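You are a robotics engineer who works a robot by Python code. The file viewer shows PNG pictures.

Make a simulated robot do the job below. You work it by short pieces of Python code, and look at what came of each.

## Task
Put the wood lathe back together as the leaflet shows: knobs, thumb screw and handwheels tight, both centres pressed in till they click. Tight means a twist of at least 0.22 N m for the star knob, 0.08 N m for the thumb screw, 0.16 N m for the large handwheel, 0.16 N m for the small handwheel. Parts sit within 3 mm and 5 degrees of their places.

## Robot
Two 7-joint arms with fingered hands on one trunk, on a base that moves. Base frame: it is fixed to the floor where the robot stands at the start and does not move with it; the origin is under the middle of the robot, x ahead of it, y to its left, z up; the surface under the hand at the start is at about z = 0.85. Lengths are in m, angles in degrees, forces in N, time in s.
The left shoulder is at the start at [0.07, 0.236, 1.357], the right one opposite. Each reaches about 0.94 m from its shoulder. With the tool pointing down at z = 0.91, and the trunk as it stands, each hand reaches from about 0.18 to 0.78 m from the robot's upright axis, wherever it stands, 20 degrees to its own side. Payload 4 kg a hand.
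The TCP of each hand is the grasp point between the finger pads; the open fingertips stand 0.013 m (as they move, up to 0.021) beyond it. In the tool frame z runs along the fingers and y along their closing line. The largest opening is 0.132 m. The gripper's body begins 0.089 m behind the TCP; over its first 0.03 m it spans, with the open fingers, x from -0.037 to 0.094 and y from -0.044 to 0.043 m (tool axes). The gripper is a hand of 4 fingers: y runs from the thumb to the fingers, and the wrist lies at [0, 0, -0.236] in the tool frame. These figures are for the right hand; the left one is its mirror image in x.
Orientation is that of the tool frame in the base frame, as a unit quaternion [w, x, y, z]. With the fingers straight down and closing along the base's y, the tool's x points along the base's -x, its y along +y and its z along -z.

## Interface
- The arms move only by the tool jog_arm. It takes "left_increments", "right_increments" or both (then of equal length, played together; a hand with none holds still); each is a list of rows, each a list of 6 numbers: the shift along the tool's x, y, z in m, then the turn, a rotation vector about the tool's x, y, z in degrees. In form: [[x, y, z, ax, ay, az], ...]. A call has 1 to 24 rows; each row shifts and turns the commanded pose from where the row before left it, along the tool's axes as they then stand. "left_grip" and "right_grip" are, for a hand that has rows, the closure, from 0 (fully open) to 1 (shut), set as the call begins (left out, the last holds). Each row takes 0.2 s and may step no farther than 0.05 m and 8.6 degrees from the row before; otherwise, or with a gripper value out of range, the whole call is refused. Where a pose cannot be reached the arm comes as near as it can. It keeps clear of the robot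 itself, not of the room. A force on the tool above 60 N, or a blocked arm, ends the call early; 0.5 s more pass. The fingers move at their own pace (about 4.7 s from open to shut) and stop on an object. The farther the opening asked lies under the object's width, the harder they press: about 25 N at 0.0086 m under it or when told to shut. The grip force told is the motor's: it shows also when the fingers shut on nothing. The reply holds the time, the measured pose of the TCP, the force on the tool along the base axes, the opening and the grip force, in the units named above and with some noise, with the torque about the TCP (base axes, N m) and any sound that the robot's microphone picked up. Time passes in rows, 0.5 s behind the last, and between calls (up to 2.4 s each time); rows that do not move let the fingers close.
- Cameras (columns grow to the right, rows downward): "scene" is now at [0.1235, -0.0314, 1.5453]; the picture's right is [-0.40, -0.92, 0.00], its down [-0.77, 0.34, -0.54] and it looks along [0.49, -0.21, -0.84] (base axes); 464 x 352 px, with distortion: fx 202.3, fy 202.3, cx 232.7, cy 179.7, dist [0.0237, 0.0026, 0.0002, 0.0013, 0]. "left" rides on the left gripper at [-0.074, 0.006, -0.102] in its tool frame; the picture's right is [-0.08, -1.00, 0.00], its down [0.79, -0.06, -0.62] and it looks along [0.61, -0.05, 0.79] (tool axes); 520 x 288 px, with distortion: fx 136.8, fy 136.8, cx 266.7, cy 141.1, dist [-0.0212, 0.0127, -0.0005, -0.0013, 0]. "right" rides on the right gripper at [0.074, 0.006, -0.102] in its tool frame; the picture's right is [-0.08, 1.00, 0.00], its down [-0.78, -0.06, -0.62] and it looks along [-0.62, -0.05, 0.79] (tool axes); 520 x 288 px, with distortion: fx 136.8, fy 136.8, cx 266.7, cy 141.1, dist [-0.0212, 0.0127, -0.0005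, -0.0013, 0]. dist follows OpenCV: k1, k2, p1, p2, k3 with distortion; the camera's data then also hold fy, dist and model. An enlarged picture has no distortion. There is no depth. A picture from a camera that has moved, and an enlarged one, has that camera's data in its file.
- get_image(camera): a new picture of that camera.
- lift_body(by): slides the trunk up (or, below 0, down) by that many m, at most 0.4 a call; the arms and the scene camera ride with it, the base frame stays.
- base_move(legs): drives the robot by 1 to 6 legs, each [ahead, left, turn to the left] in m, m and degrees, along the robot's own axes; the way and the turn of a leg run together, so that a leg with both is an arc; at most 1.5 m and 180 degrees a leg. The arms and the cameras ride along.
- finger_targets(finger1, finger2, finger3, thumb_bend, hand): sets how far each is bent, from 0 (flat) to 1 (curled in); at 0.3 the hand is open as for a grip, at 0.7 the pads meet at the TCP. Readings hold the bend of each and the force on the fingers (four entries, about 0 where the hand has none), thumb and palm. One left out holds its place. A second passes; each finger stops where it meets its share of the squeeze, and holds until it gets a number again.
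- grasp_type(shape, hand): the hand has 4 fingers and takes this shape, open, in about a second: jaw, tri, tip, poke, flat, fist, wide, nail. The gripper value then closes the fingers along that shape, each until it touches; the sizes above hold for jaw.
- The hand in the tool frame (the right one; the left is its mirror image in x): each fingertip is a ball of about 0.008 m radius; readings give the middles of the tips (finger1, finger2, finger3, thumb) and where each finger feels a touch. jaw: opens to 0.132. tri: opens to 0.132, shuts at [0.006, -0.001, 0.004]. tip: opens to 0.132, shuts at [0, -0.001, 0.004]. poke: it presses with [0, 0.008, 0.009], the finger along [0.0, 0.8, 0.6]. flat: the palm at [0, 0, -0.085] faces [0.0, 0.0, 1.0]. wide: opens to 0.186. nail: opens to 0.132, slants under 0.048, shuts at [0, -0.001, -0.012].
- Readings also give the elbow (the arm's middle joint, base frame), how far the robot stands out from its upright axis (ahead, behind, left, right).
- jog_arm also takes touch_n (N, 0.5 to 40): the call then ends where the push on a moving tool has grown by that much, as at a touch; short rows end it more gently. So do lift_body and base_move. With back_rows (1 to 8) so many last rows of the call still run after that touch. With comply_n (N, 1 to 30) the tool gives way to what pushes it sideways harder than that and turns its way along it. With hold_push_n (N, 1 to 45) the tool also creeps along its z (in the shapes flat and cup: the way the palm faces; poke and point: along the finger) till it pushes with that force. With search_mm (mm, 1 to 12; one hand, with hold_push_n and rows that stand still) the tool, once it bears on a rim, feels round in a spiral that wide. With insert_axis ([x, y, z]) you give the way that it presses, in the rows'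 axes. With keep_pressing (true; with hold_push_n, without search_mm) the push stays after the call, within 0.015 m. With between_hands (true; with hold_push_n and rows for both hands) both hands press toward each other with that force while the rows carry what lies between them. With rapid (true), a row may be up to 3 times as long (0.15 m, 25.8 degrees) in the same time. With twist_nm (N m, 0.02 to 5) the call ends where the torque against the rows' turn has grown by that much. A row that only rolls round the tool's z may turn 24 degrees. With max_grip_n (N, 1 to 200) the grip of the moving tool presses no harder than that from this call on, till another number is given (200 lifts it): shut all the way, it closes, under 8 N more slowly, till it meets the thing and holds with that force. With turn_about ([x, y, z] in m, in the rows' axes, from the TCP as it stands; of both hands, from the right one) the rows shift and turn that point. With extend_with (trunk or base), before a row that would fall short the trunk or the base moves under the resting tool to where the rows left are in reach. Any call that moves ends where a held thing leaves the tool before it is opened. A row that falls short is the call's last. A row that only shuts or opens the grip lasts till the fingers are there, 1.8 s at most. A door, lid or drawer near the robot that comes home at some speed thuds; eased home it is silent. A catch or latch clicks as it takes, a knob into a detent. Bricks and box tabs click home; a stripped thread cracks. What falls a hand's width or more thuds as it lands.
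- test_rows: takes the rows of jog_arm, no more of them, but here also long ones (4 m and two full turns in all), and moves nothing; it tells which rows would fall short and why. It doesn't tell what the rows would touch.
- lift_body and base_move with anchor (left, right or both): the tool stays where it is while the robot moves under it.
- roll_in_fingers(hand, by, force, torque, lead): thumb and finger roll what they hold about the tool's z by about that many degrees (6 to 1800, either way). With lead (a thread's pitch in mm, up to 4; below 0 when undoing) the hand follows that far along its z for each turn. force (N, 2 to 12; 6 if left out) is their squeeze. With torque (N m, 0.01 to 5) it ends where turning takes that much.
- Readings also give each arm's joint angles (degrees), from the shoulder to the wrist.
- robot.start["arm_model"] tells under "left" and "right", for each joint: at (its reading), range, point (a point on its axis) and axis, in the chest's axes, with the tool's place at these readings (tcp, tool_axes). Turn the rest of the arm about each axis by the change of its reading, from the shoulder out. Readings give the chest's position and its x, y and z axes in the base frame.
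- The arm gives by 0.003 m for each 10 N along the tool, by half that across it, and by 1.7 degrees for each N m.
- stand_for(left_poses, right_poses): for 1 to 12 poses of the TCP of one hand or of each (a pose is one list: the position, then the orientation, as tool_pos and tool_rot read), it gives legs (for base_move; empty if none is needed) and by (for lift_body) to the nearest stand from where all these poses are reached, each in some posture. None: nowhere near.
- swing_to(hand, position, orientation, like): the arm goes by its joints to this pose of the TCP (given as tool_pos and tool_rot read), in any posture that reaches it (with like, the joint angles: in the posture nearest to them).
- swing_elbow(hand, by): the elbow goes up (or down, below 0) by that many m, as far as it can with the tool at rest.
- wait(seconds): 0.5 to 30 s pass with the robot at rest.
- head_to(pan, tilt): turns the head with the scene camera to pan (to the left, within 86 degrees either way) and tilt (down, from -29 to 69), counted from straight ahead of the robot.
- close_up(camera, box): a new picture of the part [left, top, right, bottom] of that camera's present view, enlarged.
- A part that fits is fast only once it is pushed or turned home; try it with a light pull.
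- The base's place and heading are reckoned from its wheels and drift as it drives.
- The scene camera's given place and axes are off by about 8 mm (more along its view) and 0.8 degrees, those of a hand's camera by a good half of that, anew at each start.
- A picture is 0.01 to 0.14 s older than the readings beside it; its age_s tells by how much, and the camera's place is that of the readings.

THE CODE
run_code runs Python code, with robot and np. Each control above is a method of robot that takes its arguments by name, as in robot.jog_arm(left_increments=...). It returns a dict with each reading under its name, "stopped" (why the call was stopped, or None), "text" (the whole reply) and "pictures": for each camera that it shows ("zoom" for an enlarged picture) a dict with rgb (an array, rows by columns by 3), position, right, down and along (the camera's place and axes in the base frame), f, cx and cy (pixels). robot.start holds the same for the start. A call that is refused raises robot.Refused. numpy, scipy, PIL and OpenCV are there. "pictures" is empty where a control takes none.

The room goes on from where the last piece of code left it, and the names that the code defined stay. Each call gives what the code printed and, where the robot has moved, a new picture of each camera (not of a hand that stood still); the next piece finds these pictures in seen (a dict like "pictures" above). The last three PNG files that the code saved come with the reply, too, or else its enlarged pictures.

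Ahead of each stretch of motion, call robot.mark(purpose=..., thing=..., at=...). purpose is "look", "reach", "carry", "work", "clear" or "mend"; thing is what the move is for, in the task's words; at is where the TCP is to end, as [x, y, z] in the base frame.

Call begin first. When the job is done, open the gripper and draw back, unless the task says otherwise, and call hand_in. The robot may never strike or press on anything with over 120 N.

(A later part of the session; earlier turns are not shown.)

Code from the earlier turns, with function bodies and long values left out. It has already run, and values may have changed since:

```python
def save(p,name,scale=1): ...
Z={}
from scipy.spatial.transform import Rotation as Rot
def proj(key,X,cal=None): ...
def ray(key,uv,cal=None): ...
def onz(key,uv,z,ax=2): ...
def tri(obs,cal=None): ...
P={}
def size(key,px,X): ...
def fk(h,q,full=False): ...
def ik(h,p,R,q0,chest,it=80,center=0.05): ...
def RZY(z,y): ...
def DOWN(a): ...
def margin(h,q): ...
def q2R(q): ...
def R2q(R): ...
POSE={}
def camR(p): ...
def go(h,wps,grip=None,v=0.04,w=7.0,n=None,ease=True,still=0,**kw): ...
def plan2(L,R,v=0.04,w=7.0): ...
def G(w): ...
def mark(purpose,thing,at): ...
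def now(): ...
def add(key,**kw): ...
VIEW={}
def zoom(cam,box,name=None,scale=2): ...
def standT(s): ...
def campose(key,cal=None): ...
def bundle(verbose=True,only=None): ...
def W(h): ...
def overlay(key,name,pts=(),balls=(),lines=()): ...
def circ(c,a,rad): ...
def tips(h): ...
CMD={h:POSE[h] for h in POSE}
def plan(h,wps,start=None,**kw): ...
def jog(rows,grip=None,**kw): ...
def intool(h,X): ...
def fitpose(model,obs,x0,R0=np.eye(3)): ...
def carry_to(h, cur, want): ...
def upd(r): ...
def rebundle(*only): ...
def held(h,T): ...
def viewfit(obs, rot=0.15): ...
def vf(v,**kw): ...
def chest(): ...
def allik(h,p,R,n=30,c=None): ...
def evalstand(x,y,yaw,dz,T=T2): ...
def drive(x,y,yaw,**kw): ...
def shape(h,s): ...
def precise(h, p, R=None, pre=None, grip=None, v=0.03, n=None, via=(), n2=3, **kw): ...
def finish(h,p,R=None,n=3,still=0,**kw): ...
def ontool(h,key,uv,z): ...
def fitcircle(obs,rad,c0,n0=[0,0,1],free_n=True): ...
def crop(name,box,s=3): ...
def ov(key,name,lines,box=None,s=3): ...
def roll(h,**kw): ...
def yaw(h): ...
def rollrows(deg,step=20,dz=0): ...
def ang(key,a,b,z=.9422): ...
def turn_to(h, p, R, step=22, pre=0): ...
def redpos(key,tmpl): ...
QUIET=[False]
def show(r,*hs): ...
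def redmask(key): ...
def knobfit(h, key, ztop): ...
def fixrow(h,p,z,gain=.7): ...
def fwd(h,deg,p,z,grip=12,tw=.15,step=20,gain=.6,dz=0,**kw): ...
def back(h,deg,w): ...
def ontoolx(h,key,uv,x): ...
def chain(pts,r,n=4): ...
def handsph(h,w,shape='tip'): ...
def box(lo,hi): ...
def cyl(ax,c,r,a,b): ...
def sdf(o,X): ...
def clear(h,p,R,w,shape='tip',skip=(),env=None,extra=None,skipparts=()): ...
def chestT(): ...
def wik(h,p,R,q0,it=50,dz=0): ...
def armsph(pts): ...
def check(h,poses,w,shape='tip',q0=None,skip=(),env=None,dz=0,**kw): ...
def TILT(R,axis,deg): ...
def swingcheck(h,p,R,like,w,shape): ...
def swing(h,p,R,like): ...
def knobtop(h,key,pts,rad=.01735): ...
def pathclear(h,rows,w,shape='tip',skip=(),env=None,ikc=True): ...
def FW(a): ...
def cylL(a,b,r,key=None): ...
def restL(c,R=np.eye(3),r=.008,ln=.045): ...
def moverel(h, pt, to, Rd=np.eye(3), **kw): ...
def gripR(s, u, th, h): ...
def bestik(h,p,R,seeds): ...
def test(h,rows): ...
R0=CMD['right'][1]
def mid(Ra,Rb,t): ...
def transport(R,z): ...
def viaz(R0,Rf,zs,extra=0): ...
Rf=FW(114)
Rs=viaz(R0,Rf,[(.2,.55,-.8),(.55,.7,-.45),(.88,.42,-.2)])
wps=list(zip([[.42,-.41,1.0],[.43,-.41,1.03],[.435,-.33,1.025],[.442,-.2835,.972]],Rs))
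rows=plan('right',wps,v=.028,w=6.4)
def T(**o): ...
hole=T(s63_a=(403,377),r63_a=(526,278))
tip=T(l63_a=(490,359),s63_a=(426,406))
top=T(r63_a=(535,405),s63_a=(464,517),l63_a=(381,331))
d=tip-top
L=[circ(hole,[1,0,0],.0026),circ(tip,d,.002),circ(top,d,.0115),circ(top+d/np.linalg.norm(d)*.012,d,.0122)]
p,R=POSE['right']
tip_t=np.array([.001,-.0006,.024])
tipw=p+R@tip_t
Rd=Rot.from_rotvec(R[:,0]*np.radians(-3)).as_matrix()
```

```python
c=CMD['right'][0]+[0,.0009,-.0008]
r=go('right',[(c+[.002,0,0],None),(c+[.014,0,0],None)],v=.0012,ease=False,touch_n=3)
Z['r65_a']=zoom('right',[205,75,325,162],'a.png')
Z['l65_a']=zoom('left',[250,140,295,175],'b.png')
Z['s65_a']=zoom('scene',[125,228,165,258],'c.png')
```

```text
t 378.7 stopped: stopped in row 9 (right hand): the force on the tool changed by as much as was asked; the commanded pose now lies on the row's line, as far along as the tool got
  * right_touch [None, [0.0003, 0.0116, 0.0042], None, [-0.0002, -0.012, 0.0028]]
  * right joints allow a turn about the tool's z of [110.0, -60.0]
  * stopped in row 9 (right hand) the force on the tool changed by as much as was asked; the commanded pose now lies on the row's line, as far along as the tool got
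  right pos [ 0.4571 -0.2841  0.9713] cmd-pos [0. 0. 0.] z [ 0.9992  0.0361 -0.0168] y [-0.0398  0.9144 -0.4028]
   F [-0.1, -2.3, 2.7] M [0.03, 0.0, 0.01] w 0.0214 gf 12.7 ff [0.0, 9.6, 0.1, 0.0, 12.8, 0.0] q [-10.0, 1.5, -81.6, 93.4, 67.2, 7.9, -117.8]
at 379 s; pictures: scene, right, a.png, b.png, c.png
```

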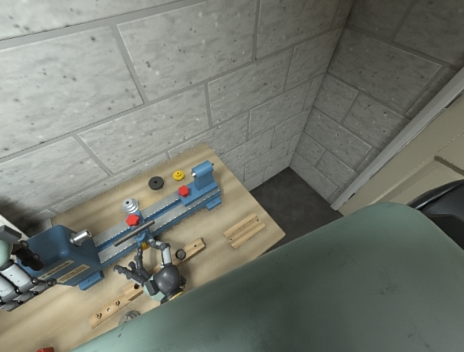

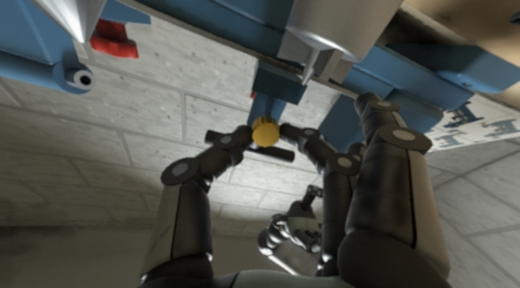

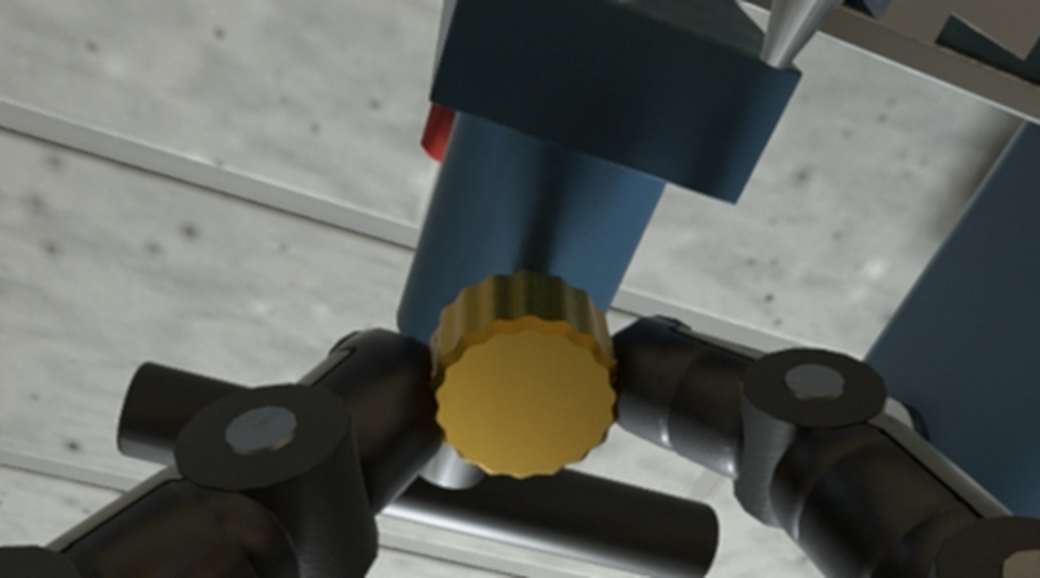

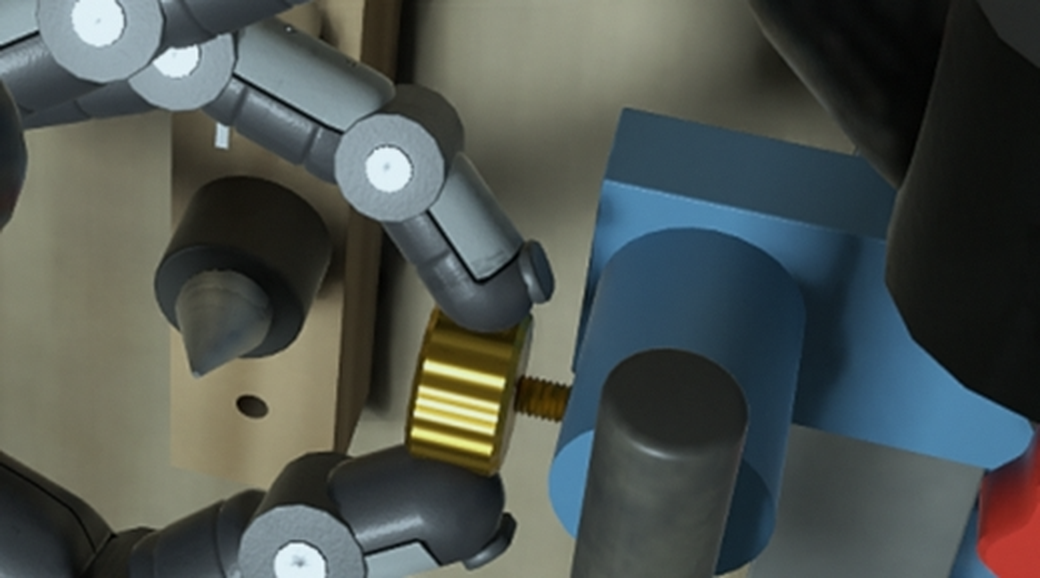

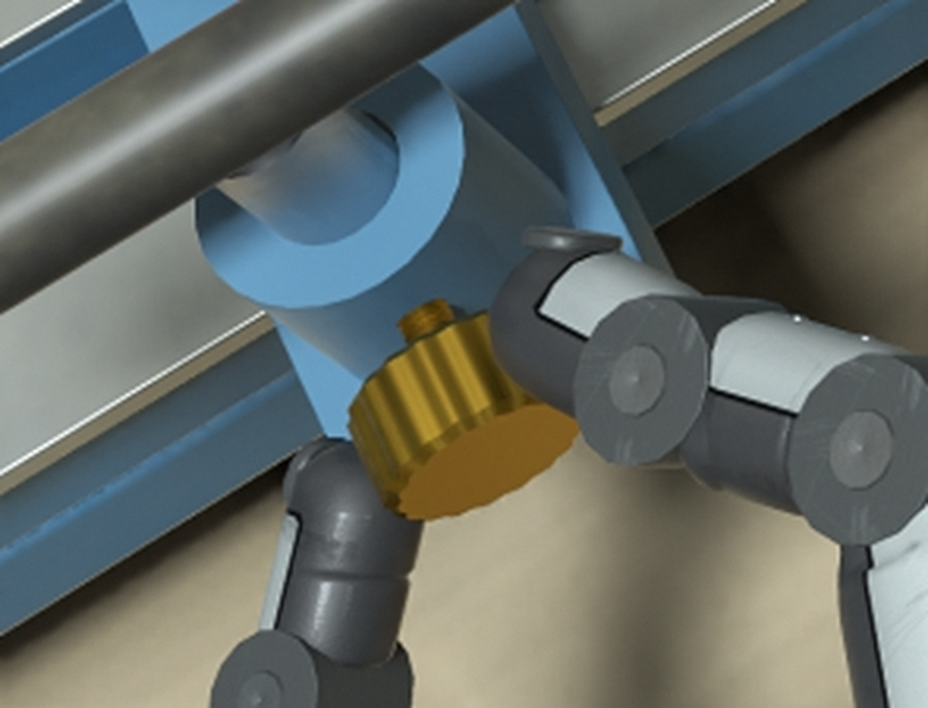

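```python
for a in (30,35,40,45,120,125,130): print(a,clear('right',[.4605,-.2835,.9705],FW(a),.032,skip=['post']))
def yaw(h):
    R=POSE[h][1]; y=R[:,1]; k=np.abs(R[:,2]).argmax()
    if k==2: return np.degrees(np.arctan2(y[1],y[0]))%360
    if k==0: return np.degrees(np.arctan2(y[1],y[2]))
    return np.degrees(np.arctan2(-y[0]*np.sign(R[1,2]),y[2]))
mark('work','thumb screw',[.4605,-.284,.971])
QUIET[0]=True
ax3=np.array([.4575,-.2842,.9712]); DX=[1,0,0]
fr=fixrow('right',ax3,DX,1.0)
r=jog({'right':np.vstack([fr,np.zeros((1,6)),rollrows(72,12)])},hold_push_n=2.5,twist_nm=.12)
Z['l66_a']=zoom('left',[250,140,295,175],'b.png')
Z['s66_a']=zoom('scene',[115,220,175,266],'c.png')
```

```text
30 (0.0019, 'thumb', 'banjo')
35 (0.0025, 'thumb', 'banjo')
40 (0.0033, 'thumb', 'banjo')
45 (0.0042, 'thumb', 'banjo')
120 (0.0089, 'mid', 'banjo')
125 (0.0074, 'mid', 'banjo')
130 (0.006, 'mid', 'banjo')
t 380.7  [ 0.4569 -0.2852  0.9701] yaw 42 F [-3.1, -6.2, 2.6] M [-0.02, -0.1, 0.03] w 0.021 []
at 381 s; pictures: scene, right, b.png, c.png
```

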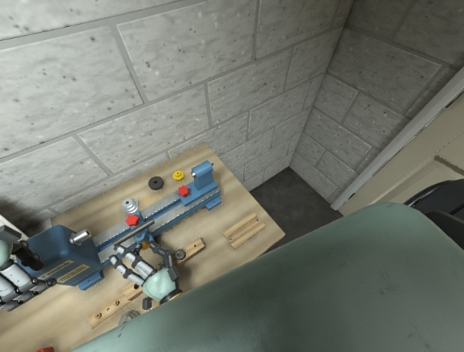

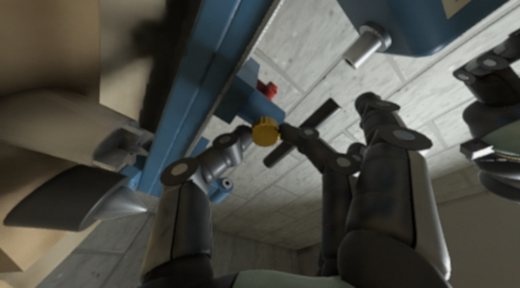

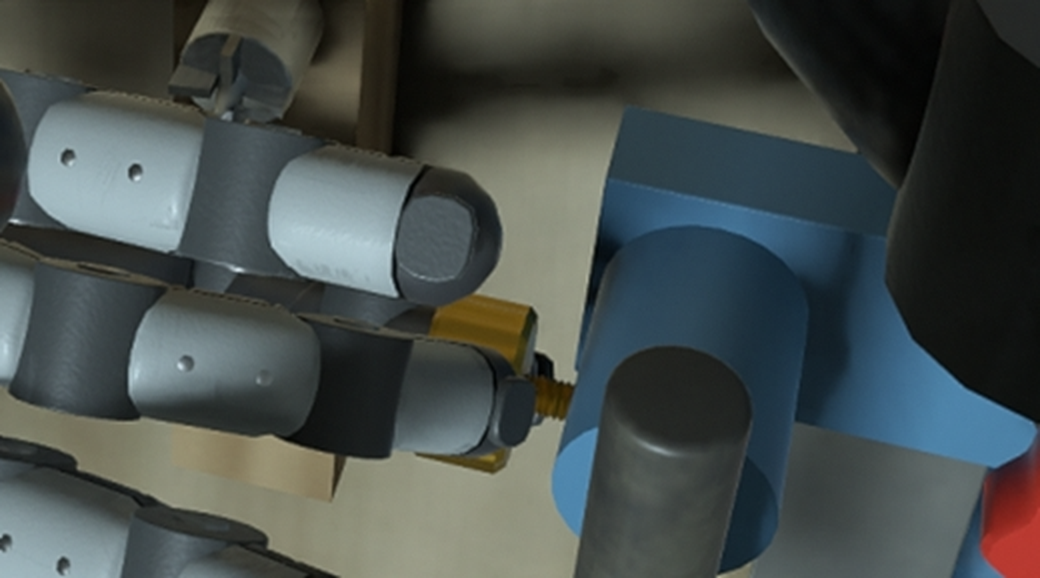

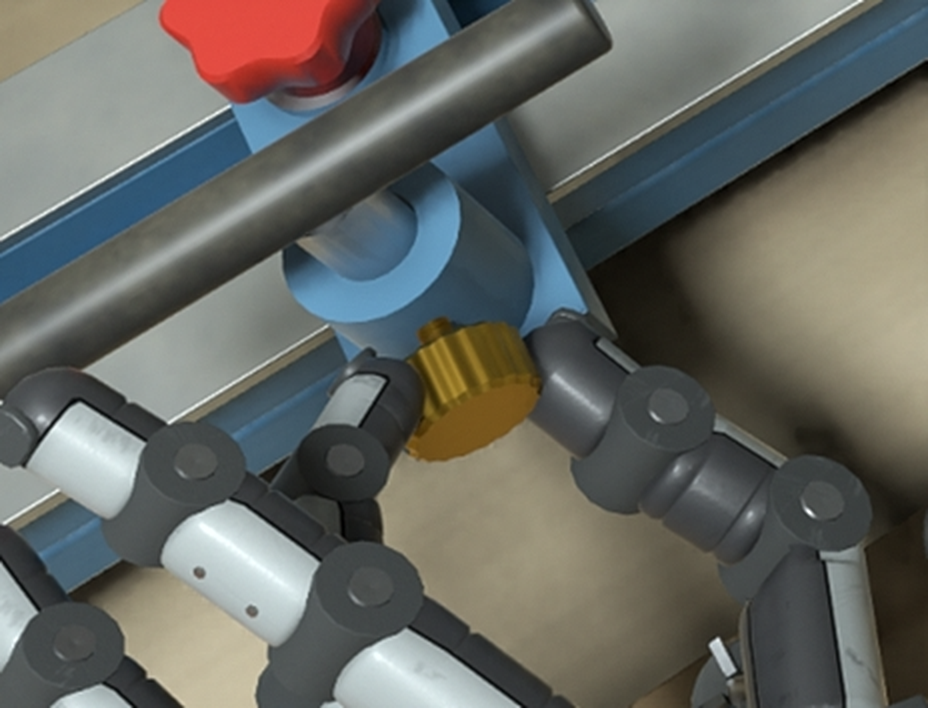

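```python
ax3=np.array([.4585,-.2855,.9708])
def strokes(h,ax,z,a0,deg,w,n,adv,lim,tw,grip=12,step=20,push=0,sign=1):
    z=np.array(z,float)
    for i in range(n):
        r=back(h,((a0-yaw(h))*sign)%360,w)
        if r['stopped']: return r
        r=fwd(h,deg,ax,z,grip=grip,tw=tw,step=step,gain=.5,**({'hold_push_n':push} if push else {}))
        F=np.array(r[h+'_wrist_force']); F-=z*(F@z); ax+=F*.00012
        if ax@z<lim: ax+=z*adv
        if r['stopped'] or np.linalg.norm(F)>10: return r
    return r
r=strokes('right',ax3,DX,122,80,.034,2,.0002,.4605,.1,push=2)
Z['l67_a']=zoom('left',[250,140,295,175],'a.png')
if not r['stopped']: r=strokes('right',ax3,DX,122,80,.034,4,.0002,.4605,.1)
print(ax3)
Z['l68_a']=zoom('left',[250,140,295,175],'b.png')
Z['s68_a']=zoom('scene',[115,220,175,266],'c.png')
```

```text
t 384.2  [ 0.4585 -0.2835  0.9697] yaw 122 F [0.2, 0.0, 0.1] M [0.01, -0.03, -0.04] w 0.0348 []
t 386.2  [ 0.4586 -0.2842  0.9708] yaw 42 F [-1.5, -2.4, 1.9] M [-0.03, -0.03, 0.03] w 0.0207 []
t 388.7  [ 0.4583 -0.2842  0.9704] yaw 122 F [0.1, -0.3, -0.3] M [-0.01, -0.02, 0.0] w 0.0337 []
t 390.6  [ 0.4611 -0.285   0.9702] yaw 42 F [-2.2, -0.6, -1.2] M [-0.06, -0.01, -0.01] w 0.02 []
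t 393.1  [ 0.4609 -0.2859  0.9711] yaw 122 F [0.0, -0.3, 0.7] M [0.03, 0.01, -0.03] w 0.0342 []
t 395.0  [ 0.4612 -0.2846  0.9695] yaw 42 F [1.8, 0.6, -0.6] M [-0.01, -0.01, 0.04] w 0.0192 []
t 397.5  [ 0.4601 -0.2852  0.9711] yaw 122 F [0.0, -1.3, 0.7] M [0.03, -0.03, 0.0] w 0.0342 []
t 399.4  [ 0.4612 -0.2863  0.9697] yaw 42 F [1.1, 1.0, 0.7] M [0.0, 0.01, 0.0] w 0.0207 []
t 401.7  [ 0.4593 -0.2855  0.9697] yaw 122 F [0.1, -0.1, -0.5] M [0.0, 0.02, 0.01] w 0.0354 []
t 403.5  [ 0.4597 -0.2865  0.972 ] yaw 42 F [0.7, -2.9, 1.2] M [-0.03, -0.03, 0.02] w 0.0209 []
t 406.0  [ 0.4595 -0.2843  0.9712] yaw 122 F [0.1, 0.4, 0.4] M [0.0, 0.0, 0.0] w 0.035 []
t 407.8  [ 0.4602 -0.2876  0.9704] yaw 42 F [2.1, -2.6, 0.0] M [-0.04, 0.02, 0.01] w 0.0213 []
[ 0.4597 -0.2863  0.971 ]
at 408 s; pictures: scene, right, a.png, b.png, c.png
```

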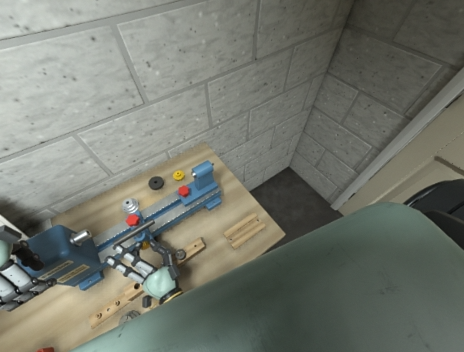

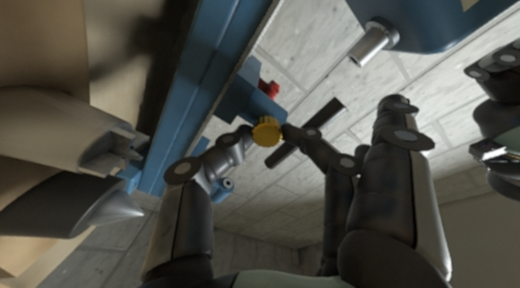

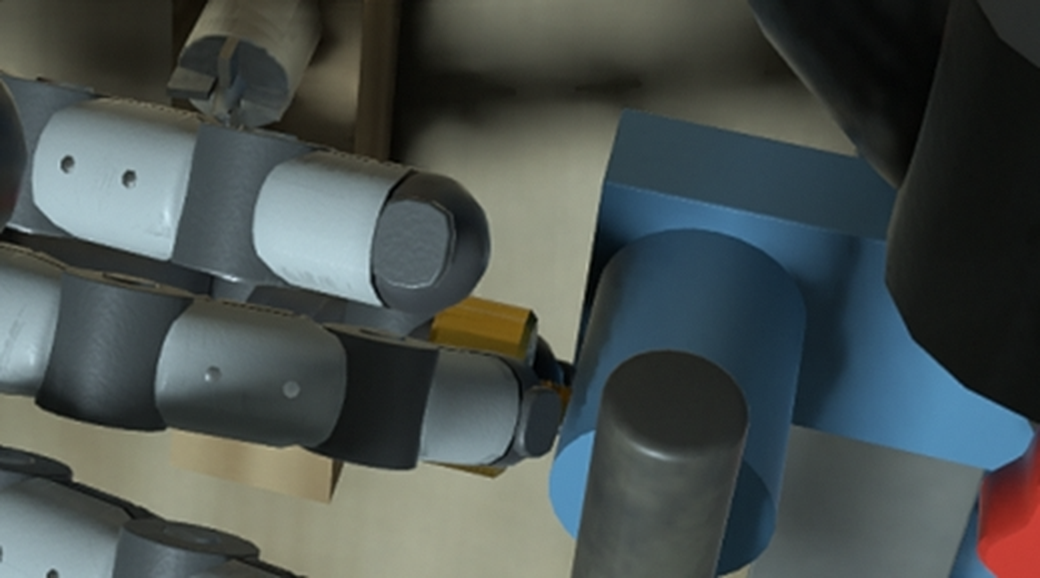

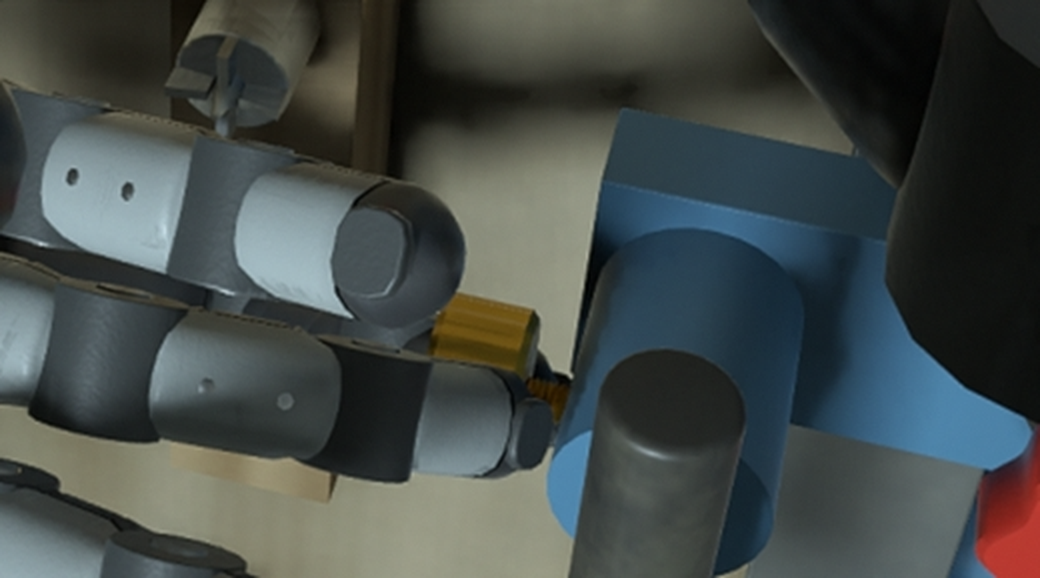

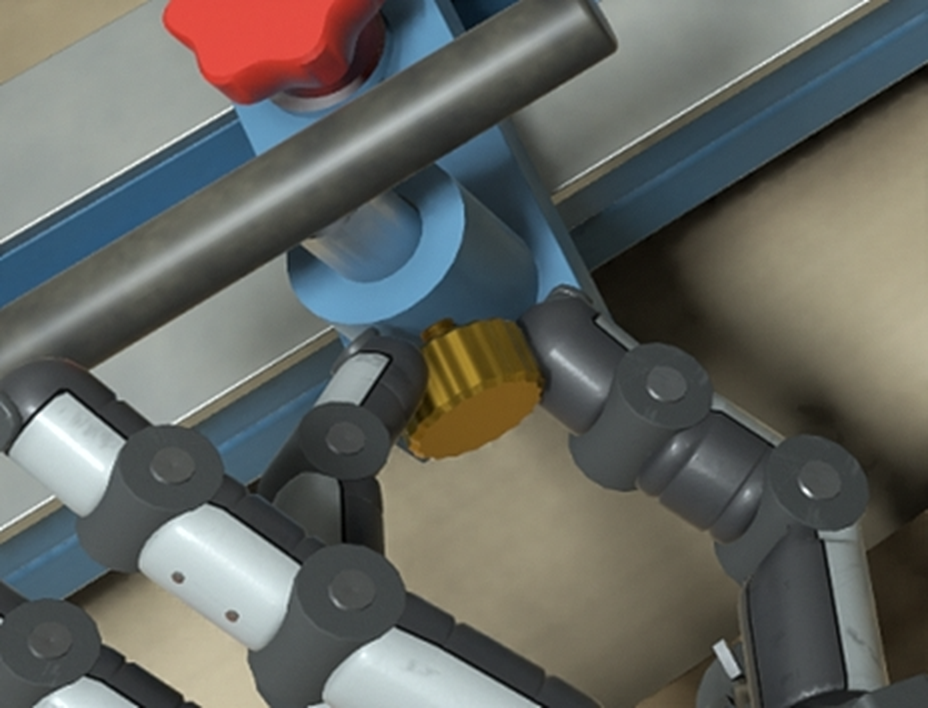

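```python
import inspect
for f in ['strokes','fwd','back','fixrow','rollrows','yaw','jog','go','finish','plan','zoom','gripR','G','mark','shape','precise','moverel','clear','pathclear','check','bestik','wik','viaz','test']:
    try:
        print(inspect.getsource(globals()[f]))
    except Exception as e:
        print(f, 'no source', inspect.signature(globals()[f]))
```

```text
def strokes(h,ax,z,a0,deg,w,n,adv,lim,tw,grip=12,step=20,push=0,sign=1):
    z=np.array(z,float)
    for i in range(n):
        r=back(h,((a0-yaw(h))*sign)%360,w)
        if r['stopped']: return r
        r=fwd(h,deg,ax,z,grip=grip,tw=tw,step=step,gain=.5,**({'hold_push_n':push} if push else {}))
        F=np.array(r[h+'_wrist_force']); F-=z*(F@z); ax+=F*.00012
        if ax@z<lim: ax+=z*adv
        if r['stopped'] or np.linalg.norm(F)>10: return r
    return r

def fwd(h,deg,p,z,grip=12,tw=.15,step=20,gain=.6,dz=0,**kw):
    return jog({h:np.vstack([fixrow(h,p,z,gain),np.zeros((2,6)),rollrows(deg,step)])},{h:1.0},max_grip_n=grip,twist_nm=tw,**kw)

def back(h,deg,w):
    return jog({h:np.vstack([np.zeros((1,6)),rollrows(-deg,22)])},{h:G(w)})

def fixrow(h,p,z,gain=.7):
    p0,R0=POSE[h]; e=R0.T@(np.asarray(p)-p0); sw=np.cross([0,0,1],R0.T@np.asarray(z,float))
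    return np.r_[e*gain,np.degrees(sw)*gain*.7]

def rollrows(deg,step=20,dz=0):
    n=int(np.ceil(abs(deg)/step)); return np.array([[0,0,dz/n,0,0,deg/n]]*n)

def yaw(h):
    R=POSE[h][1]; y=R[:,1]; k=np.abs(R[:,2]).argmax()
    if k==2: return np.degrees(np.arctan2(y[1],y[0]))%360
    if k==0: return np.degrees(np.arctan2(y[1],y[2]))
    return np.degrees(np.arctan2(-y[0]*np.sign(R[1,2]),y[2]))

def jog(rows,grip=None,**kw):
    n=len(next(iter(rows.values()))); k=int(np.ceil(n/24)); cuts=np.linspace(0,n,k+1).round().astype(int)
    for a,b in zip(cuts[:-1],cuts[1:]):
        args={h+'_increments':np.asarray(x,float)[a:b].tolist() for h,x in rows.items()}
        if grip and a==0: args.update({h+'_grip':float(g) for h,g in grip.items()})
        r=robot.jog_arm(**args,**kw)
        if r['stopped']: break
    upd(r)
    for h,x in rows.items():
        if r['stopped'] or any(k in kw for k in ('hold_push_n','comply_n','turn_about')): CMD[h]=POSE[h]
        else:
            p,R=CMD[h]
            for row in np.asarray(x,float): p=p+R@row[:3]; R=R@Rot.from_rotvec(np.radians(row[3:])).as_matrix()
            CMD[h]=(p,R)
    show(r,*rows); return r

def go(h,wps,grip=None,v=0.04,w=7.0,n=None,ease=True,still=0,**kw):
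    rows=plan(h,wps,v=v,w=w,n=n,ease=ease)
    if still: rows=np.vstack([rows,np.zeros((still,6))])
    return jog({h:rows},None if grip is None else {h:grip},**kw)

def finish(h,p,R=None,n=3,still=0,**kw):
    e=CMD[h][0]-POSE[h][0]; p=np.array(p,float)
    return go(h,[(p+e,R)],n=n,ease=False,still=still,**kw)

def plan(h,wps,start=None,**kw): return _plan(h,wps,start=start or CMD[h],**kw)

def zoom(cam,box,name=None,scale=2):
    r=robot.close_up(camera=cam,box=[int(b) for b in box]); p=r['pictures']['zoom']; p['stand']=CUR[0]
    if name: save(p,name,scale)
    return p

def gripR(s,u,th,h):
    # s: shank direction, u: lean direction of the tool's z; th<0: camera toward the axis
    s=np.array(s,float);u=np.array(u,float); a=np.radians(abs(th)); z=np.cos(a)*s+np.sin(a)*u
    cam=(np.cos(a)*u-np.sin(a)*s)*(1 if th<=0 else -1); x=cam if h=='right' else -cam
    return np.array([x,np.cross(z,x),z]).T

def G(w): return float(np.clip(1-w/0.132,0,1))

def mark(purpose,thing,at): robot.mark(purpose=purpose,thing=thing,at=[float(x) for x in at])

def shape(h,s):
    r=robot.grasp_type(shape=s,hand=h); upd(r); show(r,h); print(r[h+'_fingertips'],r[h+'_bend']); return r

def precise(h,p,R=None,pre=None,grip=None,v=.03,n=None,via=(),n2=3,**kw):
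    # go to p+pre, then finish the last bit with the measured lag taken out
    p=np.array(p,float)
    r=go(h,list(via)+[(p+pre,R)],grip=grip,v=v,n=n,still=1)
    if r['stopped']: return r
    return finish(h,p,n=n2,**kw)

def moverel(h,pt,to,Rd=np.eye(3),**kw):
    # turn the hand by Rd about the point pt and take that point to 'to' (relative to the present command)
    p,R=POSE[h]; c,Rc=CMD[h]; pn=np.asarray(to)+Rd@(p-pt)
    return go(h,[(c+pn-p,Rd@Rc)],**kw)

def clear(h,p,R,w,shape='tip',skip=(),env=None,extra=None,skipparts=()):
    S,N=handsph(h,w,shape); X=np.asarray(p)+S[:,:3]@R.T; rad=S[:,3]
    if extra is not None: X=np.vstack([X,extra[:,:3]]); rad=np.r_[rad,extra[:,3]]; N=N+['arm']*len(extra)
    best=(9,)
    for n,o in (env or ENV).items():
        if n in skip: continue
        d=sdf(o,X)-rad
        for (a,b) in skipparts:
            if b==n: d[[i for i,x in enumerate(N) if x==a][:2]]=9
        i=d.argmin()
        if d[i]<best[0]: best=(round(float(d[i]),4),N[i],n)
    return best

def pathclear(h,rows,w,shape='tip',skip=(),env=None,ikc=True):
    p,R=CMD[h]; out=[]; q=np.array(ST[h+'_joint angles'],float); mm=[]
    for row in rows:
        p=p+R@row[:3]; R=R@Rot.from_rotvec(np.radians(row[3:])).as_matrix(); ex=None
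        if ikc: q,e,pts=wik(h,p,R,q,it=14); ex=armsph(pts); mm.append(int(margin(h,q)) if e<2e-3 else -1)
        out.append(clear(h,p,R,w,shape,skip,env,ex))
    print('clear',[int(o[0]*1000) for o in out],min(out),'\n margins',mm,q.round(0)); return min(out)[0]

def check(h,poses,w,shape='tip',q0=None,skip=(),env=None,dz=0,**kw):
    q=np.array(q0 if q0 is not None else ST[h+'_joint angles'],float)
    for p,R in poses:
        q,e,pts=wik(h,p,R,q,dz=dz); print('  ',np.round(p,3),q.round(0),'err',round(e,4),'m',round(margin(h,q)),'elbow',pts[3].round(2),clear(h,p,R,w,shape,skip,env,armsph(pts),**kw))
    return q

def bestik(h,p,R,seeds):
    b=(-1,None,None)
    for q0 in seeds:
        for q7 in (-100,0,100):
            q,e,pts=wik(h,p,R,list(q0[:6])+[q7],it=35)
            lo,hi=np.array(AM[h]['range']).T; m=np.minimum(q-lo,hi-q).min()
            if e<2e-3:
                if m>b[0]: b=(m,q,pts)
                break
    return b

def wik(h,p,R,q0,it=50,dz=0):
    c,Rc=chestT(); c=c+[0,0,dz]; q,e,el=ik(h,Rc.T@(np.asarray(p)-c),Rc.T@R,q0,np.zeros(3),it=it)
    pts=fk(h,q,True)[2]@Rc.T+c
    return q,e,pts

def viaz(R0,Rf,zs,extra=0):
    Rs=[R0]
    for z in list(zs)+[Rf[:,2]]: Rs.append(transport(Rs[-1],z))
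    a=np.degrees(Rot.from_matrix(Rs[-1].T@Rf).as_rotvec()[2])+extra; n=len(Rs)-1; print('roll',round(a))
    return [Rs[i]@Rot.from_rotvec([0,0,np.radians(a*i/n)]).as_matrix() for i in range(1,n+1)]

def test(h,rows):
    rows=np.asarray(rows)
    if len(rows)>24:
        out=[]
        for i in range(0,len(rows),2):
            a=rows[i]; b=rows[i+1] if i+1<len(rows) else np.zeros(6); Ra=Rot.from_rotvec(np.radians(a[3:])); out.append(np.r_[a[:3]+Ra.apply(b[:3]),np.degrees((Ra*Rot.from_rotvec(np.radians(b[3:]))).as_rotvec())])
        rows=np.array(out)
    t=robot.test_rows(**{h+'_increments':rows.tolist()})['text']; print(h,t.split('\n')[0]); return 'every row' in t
at 408 s; pictures: none, as the robot has not moved
```

```python
Z['l69_a']=zoom('left',[250,140,295,175],'l69_a')
mark('work','thumb screw',ax3)
QUIET[0]=False
r=strokes('right',ax3,DX,122,80,.034,5,.0002,.4605,.1)
print(ax3)
Z['l70_a']=zoom('left',[250,140,295,175],'l70_a')
Z['s70_a']=zoom('scene',[115,220,175,266],'s70_a')
```

```text
Traceback (most recent call last):
  File "code110", line 2, in <module>
    Z['l69_a']=zoom('left',[250,140,295,175],'l69_a')
               ~~~~^^^^^^^^^^^^^^^^^^^^^^^^^^^^^^^^^^
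  File "code18", line 15, in zoom
    if name: save(p,name,scale)
             ~~~~^^^^^^^^^^^^^^
  File "code1", line 9, in save
    im.save(name)
    ~~~~~~~^^^^^^
ValueError: unknown file extension:
at 408 s; pictures: 781_zoom.png
```

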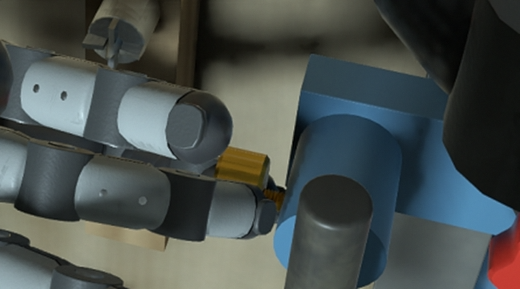

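```python
Z['l69_a']=zoom('left',[250,140,295,175],'a.png')
mark('work','thumb screw',ax3)
QUIET[0]=False
r=strokes('right',ax3,DX,122,80,.034,5,.0002,.4605,.1)
print(ax3)
Z['l70_a']=zoom('left',[250,140,295,175],'b.png')
Z['s70_a']=zoom('scene',[115,220,175,266],'c.png')
```

```text
t 410.1 stopped: None
  * right joints allow a turn about the tool's z of [100.0, -50.0]
  right pos [ 0.4601 -0.2856  0.9698] cmd-pos [-0.5 -0.7  0.7] z [1.     0.001  0.0017] y [ 0.0001  0.8476 -0.5307]
   F [0.3, -0.7, 0.3] M [0.0, 0.01, 0.01] w 0.0347 gf 0.0 ff [0.0, 0.0, 0.1, 0.1, 0.0, 0.0] q [-12.0, -0.3, -78.9, 91.7, 66.3, 11.1, -126.4]
t 411.9 stopped: None
  * right_touch [None, [0.0012, 0.013, 0.0041], None, [0.0017, -0.0101, 0.0029]]
  * right joints allow a turn about the tool's z of [20.0, -130.0]
  right pos [ 0.4622 -0.2882  0.9711] cmd-pos [-2.8  1.6  0. ] z [ 1.     -0.0051 -0.0032] y [0.0058 0.6661 0.7458]
   F [1.2, -2.6, -0.3] M [-0.01, -0.02, -0.01] w 0.0203 gf 11.7 ff [0.0, 8.5, 0.0, 0.1, 11.7, 0.0] q [-21.1, -2.7, -67.9, 94.0, 53.5, 17.7, -52.4]
t 414.2 stopped: None
  * right joints allow a turn about the tool's z of [100.0, -50.0]
  right pos [ 0.4602 -0.2855  0.971 ] cmd-pos [-0.9 -1.1  0.1] z [ 1.      0.0023 -0.003 ] y [-0.0036  0.8442 -0.536 ]
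   F [-0.1, 0.0, 0.5] M [-0.01, 0.04, -0.03] w 0.035 gf 0.0 ff [0.0, 0.1, 0.0, 0.1, 0.0, 0.0] q [-11.9, -0.3, -79.0, 91.8, 66.5, 10.8, -126.8]
t 416.1 stopped: None
  * right_touch [None, [0.0011, 0.013, 0.0052], None, [0.0015, -0.0093, 0.0039]]
  * right joints allow a turn about the tool's z of [20.0, -130.0]
  right pos [ 0.4608 -0.2894  0.9705] cmd-pos [-1.6  2.1  0.6] z [ 1.     -0.0035 -0.0055] y [0.0064 0.6677 0.7444]
   F [2.1, -1.5, 0.1] M [-0.05, 0.03, -0.01] w 0.0182 gf 12.0 ff [0.1, 8.7, 0.0, 0.0, 12.6, 0.1] q [-21.4, -2.5, -67.5, 94.5, 52.9, 17.6, -52.8]
t 418.5 stopped: None
  * right joints allow a turn about the tool's z of [100.0, -50.0]
  right pos [ 0.4593 -0.2874  0.9707] cmd-pos [-0.1  0.2  0.3] z [ 1.     -0.008  -0.0015] y [ 0.0059  0.8437 -0.5368]
   F [0.1, -0.4, 0.3] M [-0.03, 0.01, -0.01] w 0.0355 gf 0.0 ff [0.0, 0.0, 0.1, 0.1, 0.0, 0.0] q [-11.6, -0.4, -79.5, 91.6, 67.5, 10.7, -126.6]
t 420.6 stopped: None
  * right_touch [None, [0.0007, 0.0126, 0.0037], None, [0.0021, -0.0094, 0.0024]]
  * right joints allow a turn about the tool's z of [20.0, -130.0]
  right pos [ 0.4602 -0.2882  0.9708] cmd-pos [-0.6  1.3  0.4] z [ 1.      0.0009 -0.0017] y [0.0006 0.6713 0.7412]
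   F [1.8, -3.1, -0.1] M [0.0, 0.01, 0.01] w 0.0208 gf 11.7 ff [0.0, 8.4, 0.0, 0.1, 10.7, 0.1] q [-20.8, -2.2, -68.2, 94.3, 53.6, 17.3, -52.5]
t 423.0 stopped: None
  * right joints allow a turn about the tool's z of [100.0, -50.0]
  right pos [ 0.4595 -0.2862  0.9704] cmd-pos [ 0.1 -0.7  0.8] z [ 1.      0.001  -0.0017] y [-0.0018  0.8417 -0.54  ]
   F [0.4, -0.2, 0.1] M [0.02, 0.02, -0.05] w 0.0338 gf 0.1 ff [0.0, 0.0, 0.1, 0.1, 0.1, 0.0] q [-11.0, 0.0, -80.2, 91.8, 67.7, 10.1, -126.6]
t 424.8 stopped: None
  * right_touch [None, [0.0009, 0.0141, 0.0035], None, [0.0019, -0.0087, 0.0044]]
  * right joints allow a turn about the tool's z of [20.0, -130.0]
  right pos [ 0.4605 -0.2893  0.9709] cmd-pos [-0.5  1.9  0.6] z [ 1.     -0.0086 -0.0014] y [0.0068 0.6707 0.7417]
   F [0.9, -3.1, -0.5] M [-0.02, -0.03, 0.03] w 0.0188 gf 11.4 ff [0.0, 8.0, 0.0, 0.0, 12.0, 0.0] q [-21.3, -2.7, -67.6, 94.2, 53.2, 17.8, -52.9]
t 427.0 stopped: None
  * right joints allow a turn about the tool's z of [100.0, -50.0]
  right pos [ 0.4604 -0.2865  0.9715] cmd-pos [-0.4 -0.9  0. ] z [ 1.      0.0031 -0.0019] y [-0.0036  0.8458 -0.5335]
   F [0.0, 0.0, -0.3] M [-0.01, 0.02, 0.03] w 0.0351 gf 0.0 ff [0.1, 0.0, 0.0, 0.1, 0.0, 0.0] q [-11.3, 0.0, -79.6, 92.0, 67.0, 10.3, -126.4]
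t 428.9 stopped: None
  * right_touch [None, [0.0002, 0.014, 0.0047], None, [0.002, -0.0095, 0.0032]]
  * right joints allow a turn about the tool's z of [20.0, -130.0]
  right pos [ 0.4618 -0.289   0.9695] cmd-pos [-1.7  1.1  1.7] z [ 1.     -0.0034 -0.0032] y [0.0047 0.6654 0.7465]
   F [2.2, -1.8, -0.3] M [-0.04, 0.02, 0.03] w 0.0174 gf 12.5 ff [0.1, 8.5, 0.1, 0.0, 13.1, 0.0] q [-20.8, -2.3, -68.1, 94.2, 53.7, 17.3, -52.1]
[ 0.4607 -0.2878  0.9709]
at 429 s; pictures: scene, right, a.png, b.png, c.png
```

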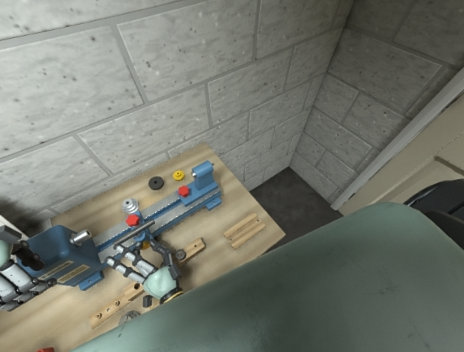

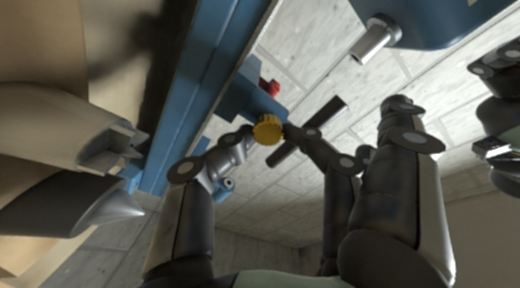

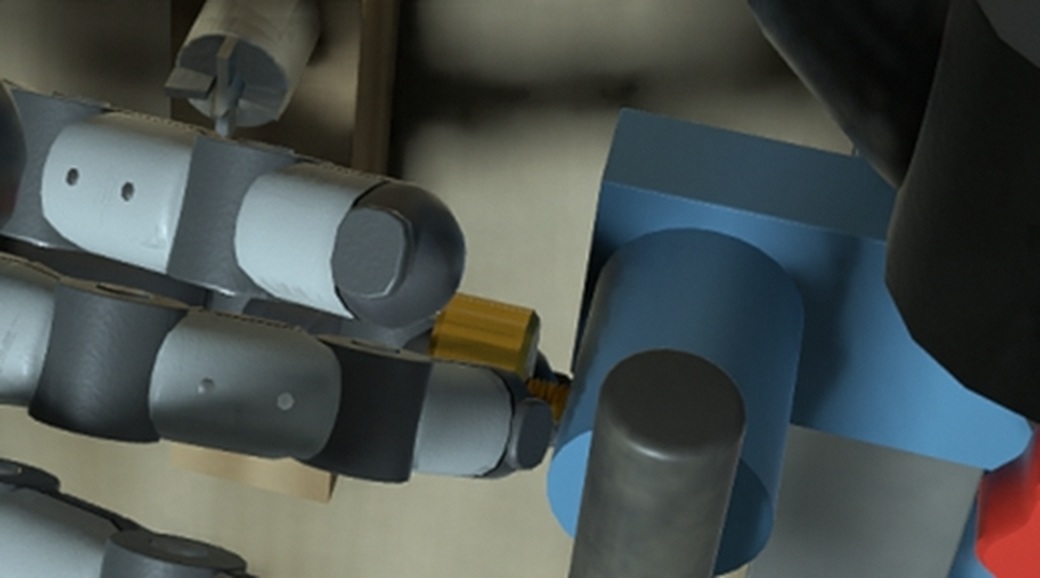

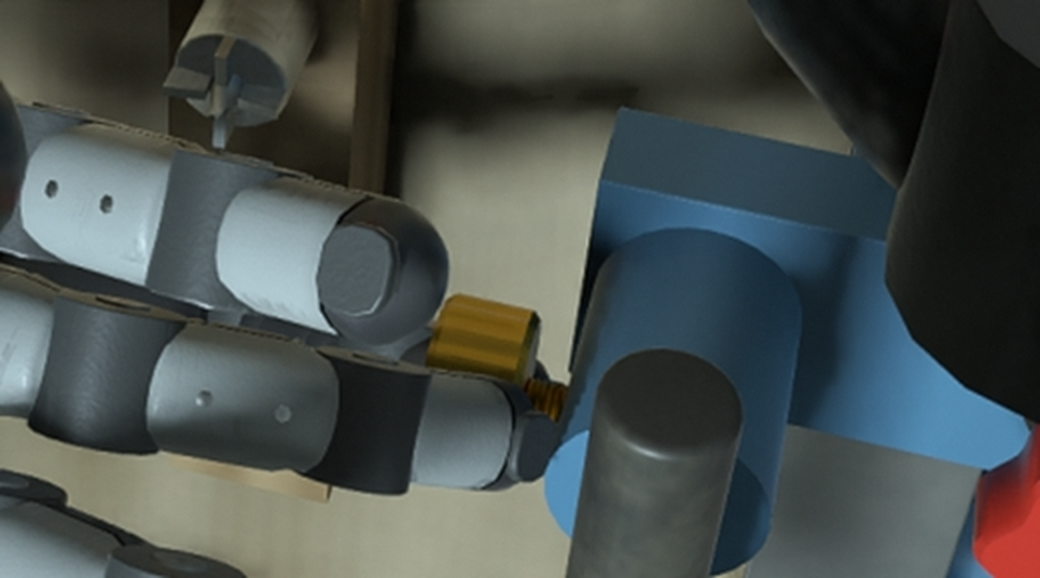

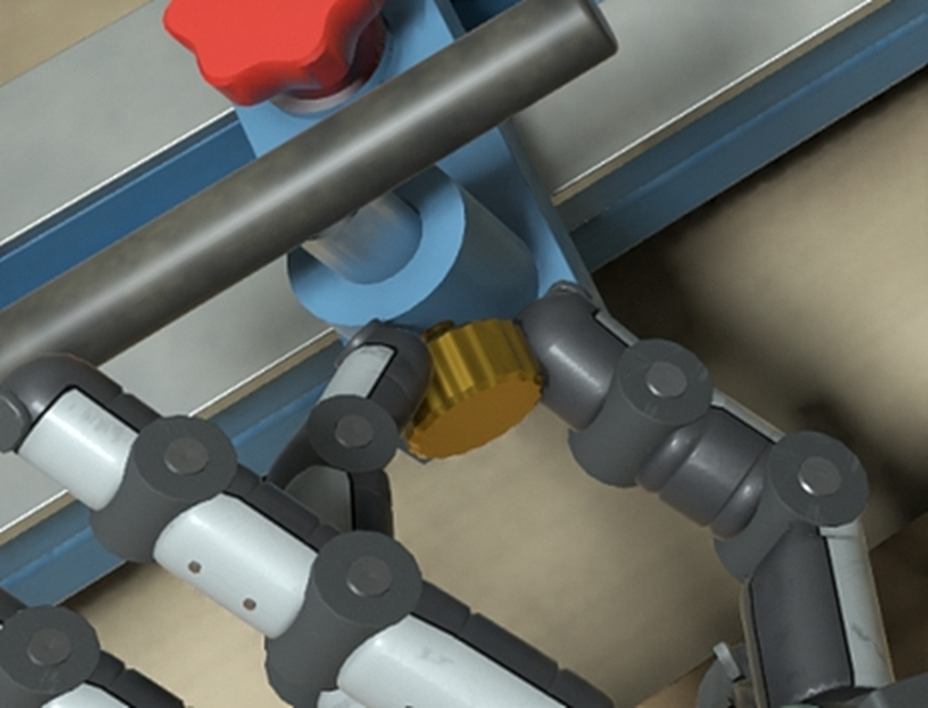

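```python
import cv2
from PIL import Image
def shift(a,b,box,m=25):
    x0,y0,x1,y1=box; A=cv2.resize(a['rgb'],None,fx=2,fy=2,interpolation=cv2.INTER_CUBIC); B=cv2.resize(b['rgb'],None,fx=2,fy=2,interpolation=cv2.INTER_CUBIC)
    t=A[y0:y1,x0:x1]; s=B[max(y0-m,0):y1+m,max(x0-m,0):x1+m]
    c=cv2.matchTemplate(s,t,cv2.TM_CCOEFF_NORMED); _,v,_,l=cv2.minMaxLoc(c); return (l[0]-min(m,x0),l[1]-min(m,y0),round(v,3))
print([k for k in Z if k[0]=='l' and int(k[1:].split('_')[0] or 0)>=60] if True else 0)
for k in [k for k in Z if k[0]=='l' and k[1:3].isdigit() and int(k[1:3])>=64]:
    if Z[k]['rgb'].shape==Z['l70_a']['rgb'].shape:
        print(k, Z[k]['f'], 'holder',shift(Z['l70_a'],Z[k],(600,90,760,260)),'head',shift(Z['l70_a'],Z[k],(495,285,555,345)))
ims=[cv2.resize(Z[k]['rgb'][130:230,200:310],None,fx=6,fy=6,interpolation=cv2.INTER_CUBIC) for k in ('l69_a','l70_a')]
Image.fromarray(np.hstack(ims)).save('a.png')
```

```text
['l62_a', 'l63_a', 'l64_a', 'l65_a', 'l66_a', 'l67_a', 'l68_a', 'l69_a', 'l70_a']
l64_a 1125.1 holder (22, 5, 0.611) head (5, 11, 0.359)
l65_a 1125.1 holder (3, 0, 0.571) head (-9, -1, 0.52)
l66_a 1125.1 holder (6, -3, 0.912) head (-3, -4, 0.991)
l67_a 1125.1 holder (4, 0, 0.944) head (-3, -2, 0.95)
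l68_a 1125.1 holder (2, 0, 0.989) head (-1, -1, 0.988)
l69_a 1125.1 holder (2, 0, 0.989) head (-1, -1, 0.988)
l70_a 1125.1 holder (0, 0, 1.0) head (0, 0, 1.0)
at 429 s; pictures: a.png
```

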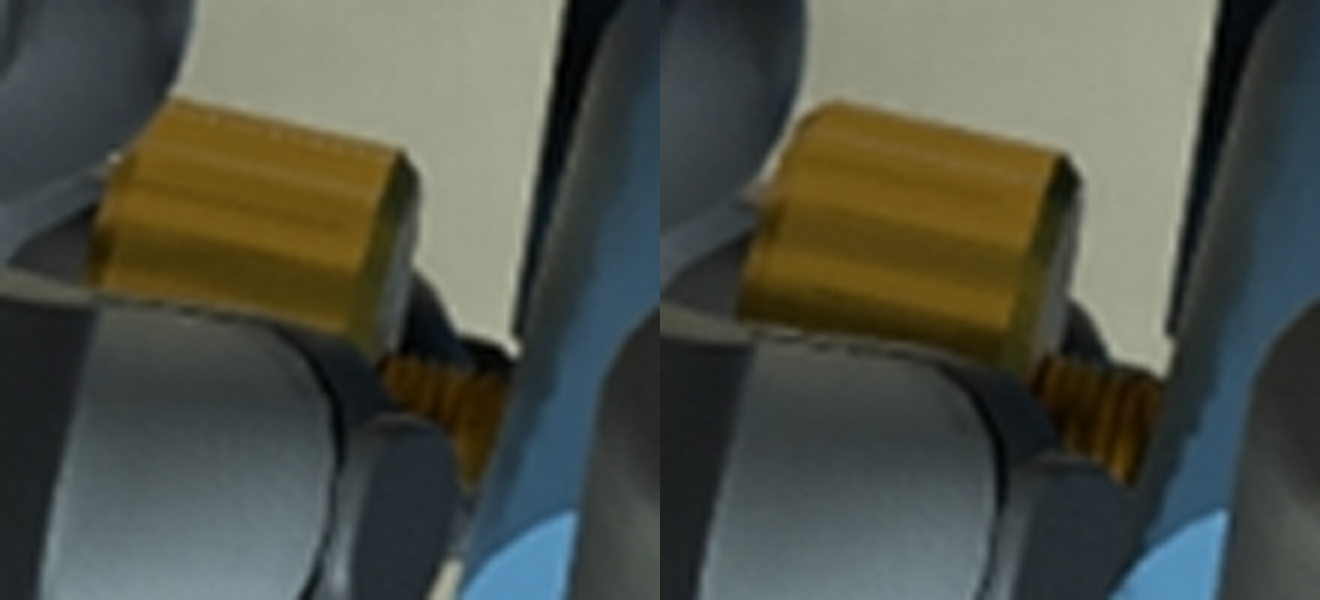

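```python
def back2(h,deg,w,p,z,gain=.5):
    R=rollrows(-deg,22); f=fixrow(h,p,z,gain); f[:3]=0
    return jog({h:np.vstack([np.zeros((1,6)),R])},{h:G(w)})
def fwd2(h,deg,p,z,grip=12,tw=.15,step=20,gain=.5,**kw):
    R=rollrows(deg,step); f=fixrow(h,p,z,gain); f[5]=min(5,deg/len(R)); R[:,5]=(deg-f[5])/len(R)
    return jog({h:np.vstack([np.zeros((1,6)),f,R])},{h:1.0},max_grip_n=grip,twist_nm=tw,**kw)
def strokes2(h,ax,z,a0,deg,w,n,adv,lim,tw,grip=12,step=20,push=0,sign=1):
    z=np.array(z,float)
    for i in range(n):
        r=back(h,((a0-yaw(h))*sign)%360,w)
        if r['stopped']: return r
        m0=np.array(r[h+'_wrist_torque'])@z if h+'_wrist_torque' in r else 0
        r=fwd2(h,deg,ax,z,grip=grip,tw=tw,step=step,gain=.5,**({'hold_push_n':push} if push else {}))
        F=np.array(r[h+'_wrist_force']); F-=z*(F@z); ax+=F*.00012
        if ax@z<lim: ax+=z*adv
        if r['stopped'] or np.linalg.norm(F)>10: return r
    return r
print([k for k in r.keys() if k.startswith('right')])
QUIET[0]=True
r=strokes2('right',ax3,DX,122,80,.033,4,.0002,.4605,.1)
print(ax3)
Z['l71_a']=zoom('left',[250,140,295,175],'b.png')
k='l71_a'; print('holder',shift(Z['l70_a'],Z[k],(600,90,760,260)),'head',shift(Z['l70_a'],Z[k],(495,285,555,345)))
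```

```text
['right_tool_pos', 'right_tool_rot', 'right_wrist_force', 'right_moment', 'right_width', 'right_grip_force', 'right_shape', 'right_bend', 'right_finger forces', 'right_fingertips', 'right_touch', 'right_joint angles', 'right_elbow', "right joints allow a turn about the tool's z of"]
t 431.2  [ 0.461  -0.2875  0.9722] yaw 123 F [0.0, 0.0, 0.0] M [-0.05, 0.0, 0.02] w 0.0336 []
t 434.2  [ 0.4594 -0.2869  0.9672] yaw 42 F [0.9, 2.6, -2.5] M [-0.05, 0.07, 0.0] w 0.0187 []
t 436.5  [ 0.4601 -0.2876  0.9716] yaw 122 F [0.4, -0.8, -1.5] M [-0.01, -0.01, -0.01] w 0.0333 []
t 439.4  [ 0.4602 -0.287   0.9688] yaw 42 F [-0.6, 0.1, -3.7] M [-0.03, 0.03, -0.03] w 0.0206 []
t 442.1  [ 0.4596 -0.287   0.9693] yaw 122 F [0.3, -0.8, -0.5] M [-0.04, 0.02, 0.05] w 0.0338 []
t 444.8  [ 0.4617 -0.2871  0.9684] yaw 42 F [2.2, 5.1, -3.5] M [-0.06, 0.0, 0.04] w 0.0203 []
t 448.1  [ 0.46   -0.288   0.9701] yaw 122 F [-0.3, -0.3, -0.9] M [0.0, -0.02, 0.02] w 0.0338 []
t 450.8  [ 0.4606 -0.2885  0.9698] yaw 42 F [0.7, 0.1, -2.9] M [-0.06, 0.04, -0.02] w 0.0201 []
[ 0.4607 -0.2868  0.9694]
holder (1, 2, 0.921) head (6, 4, 0.99)
at 451 s; pictures: scene, b.png
```

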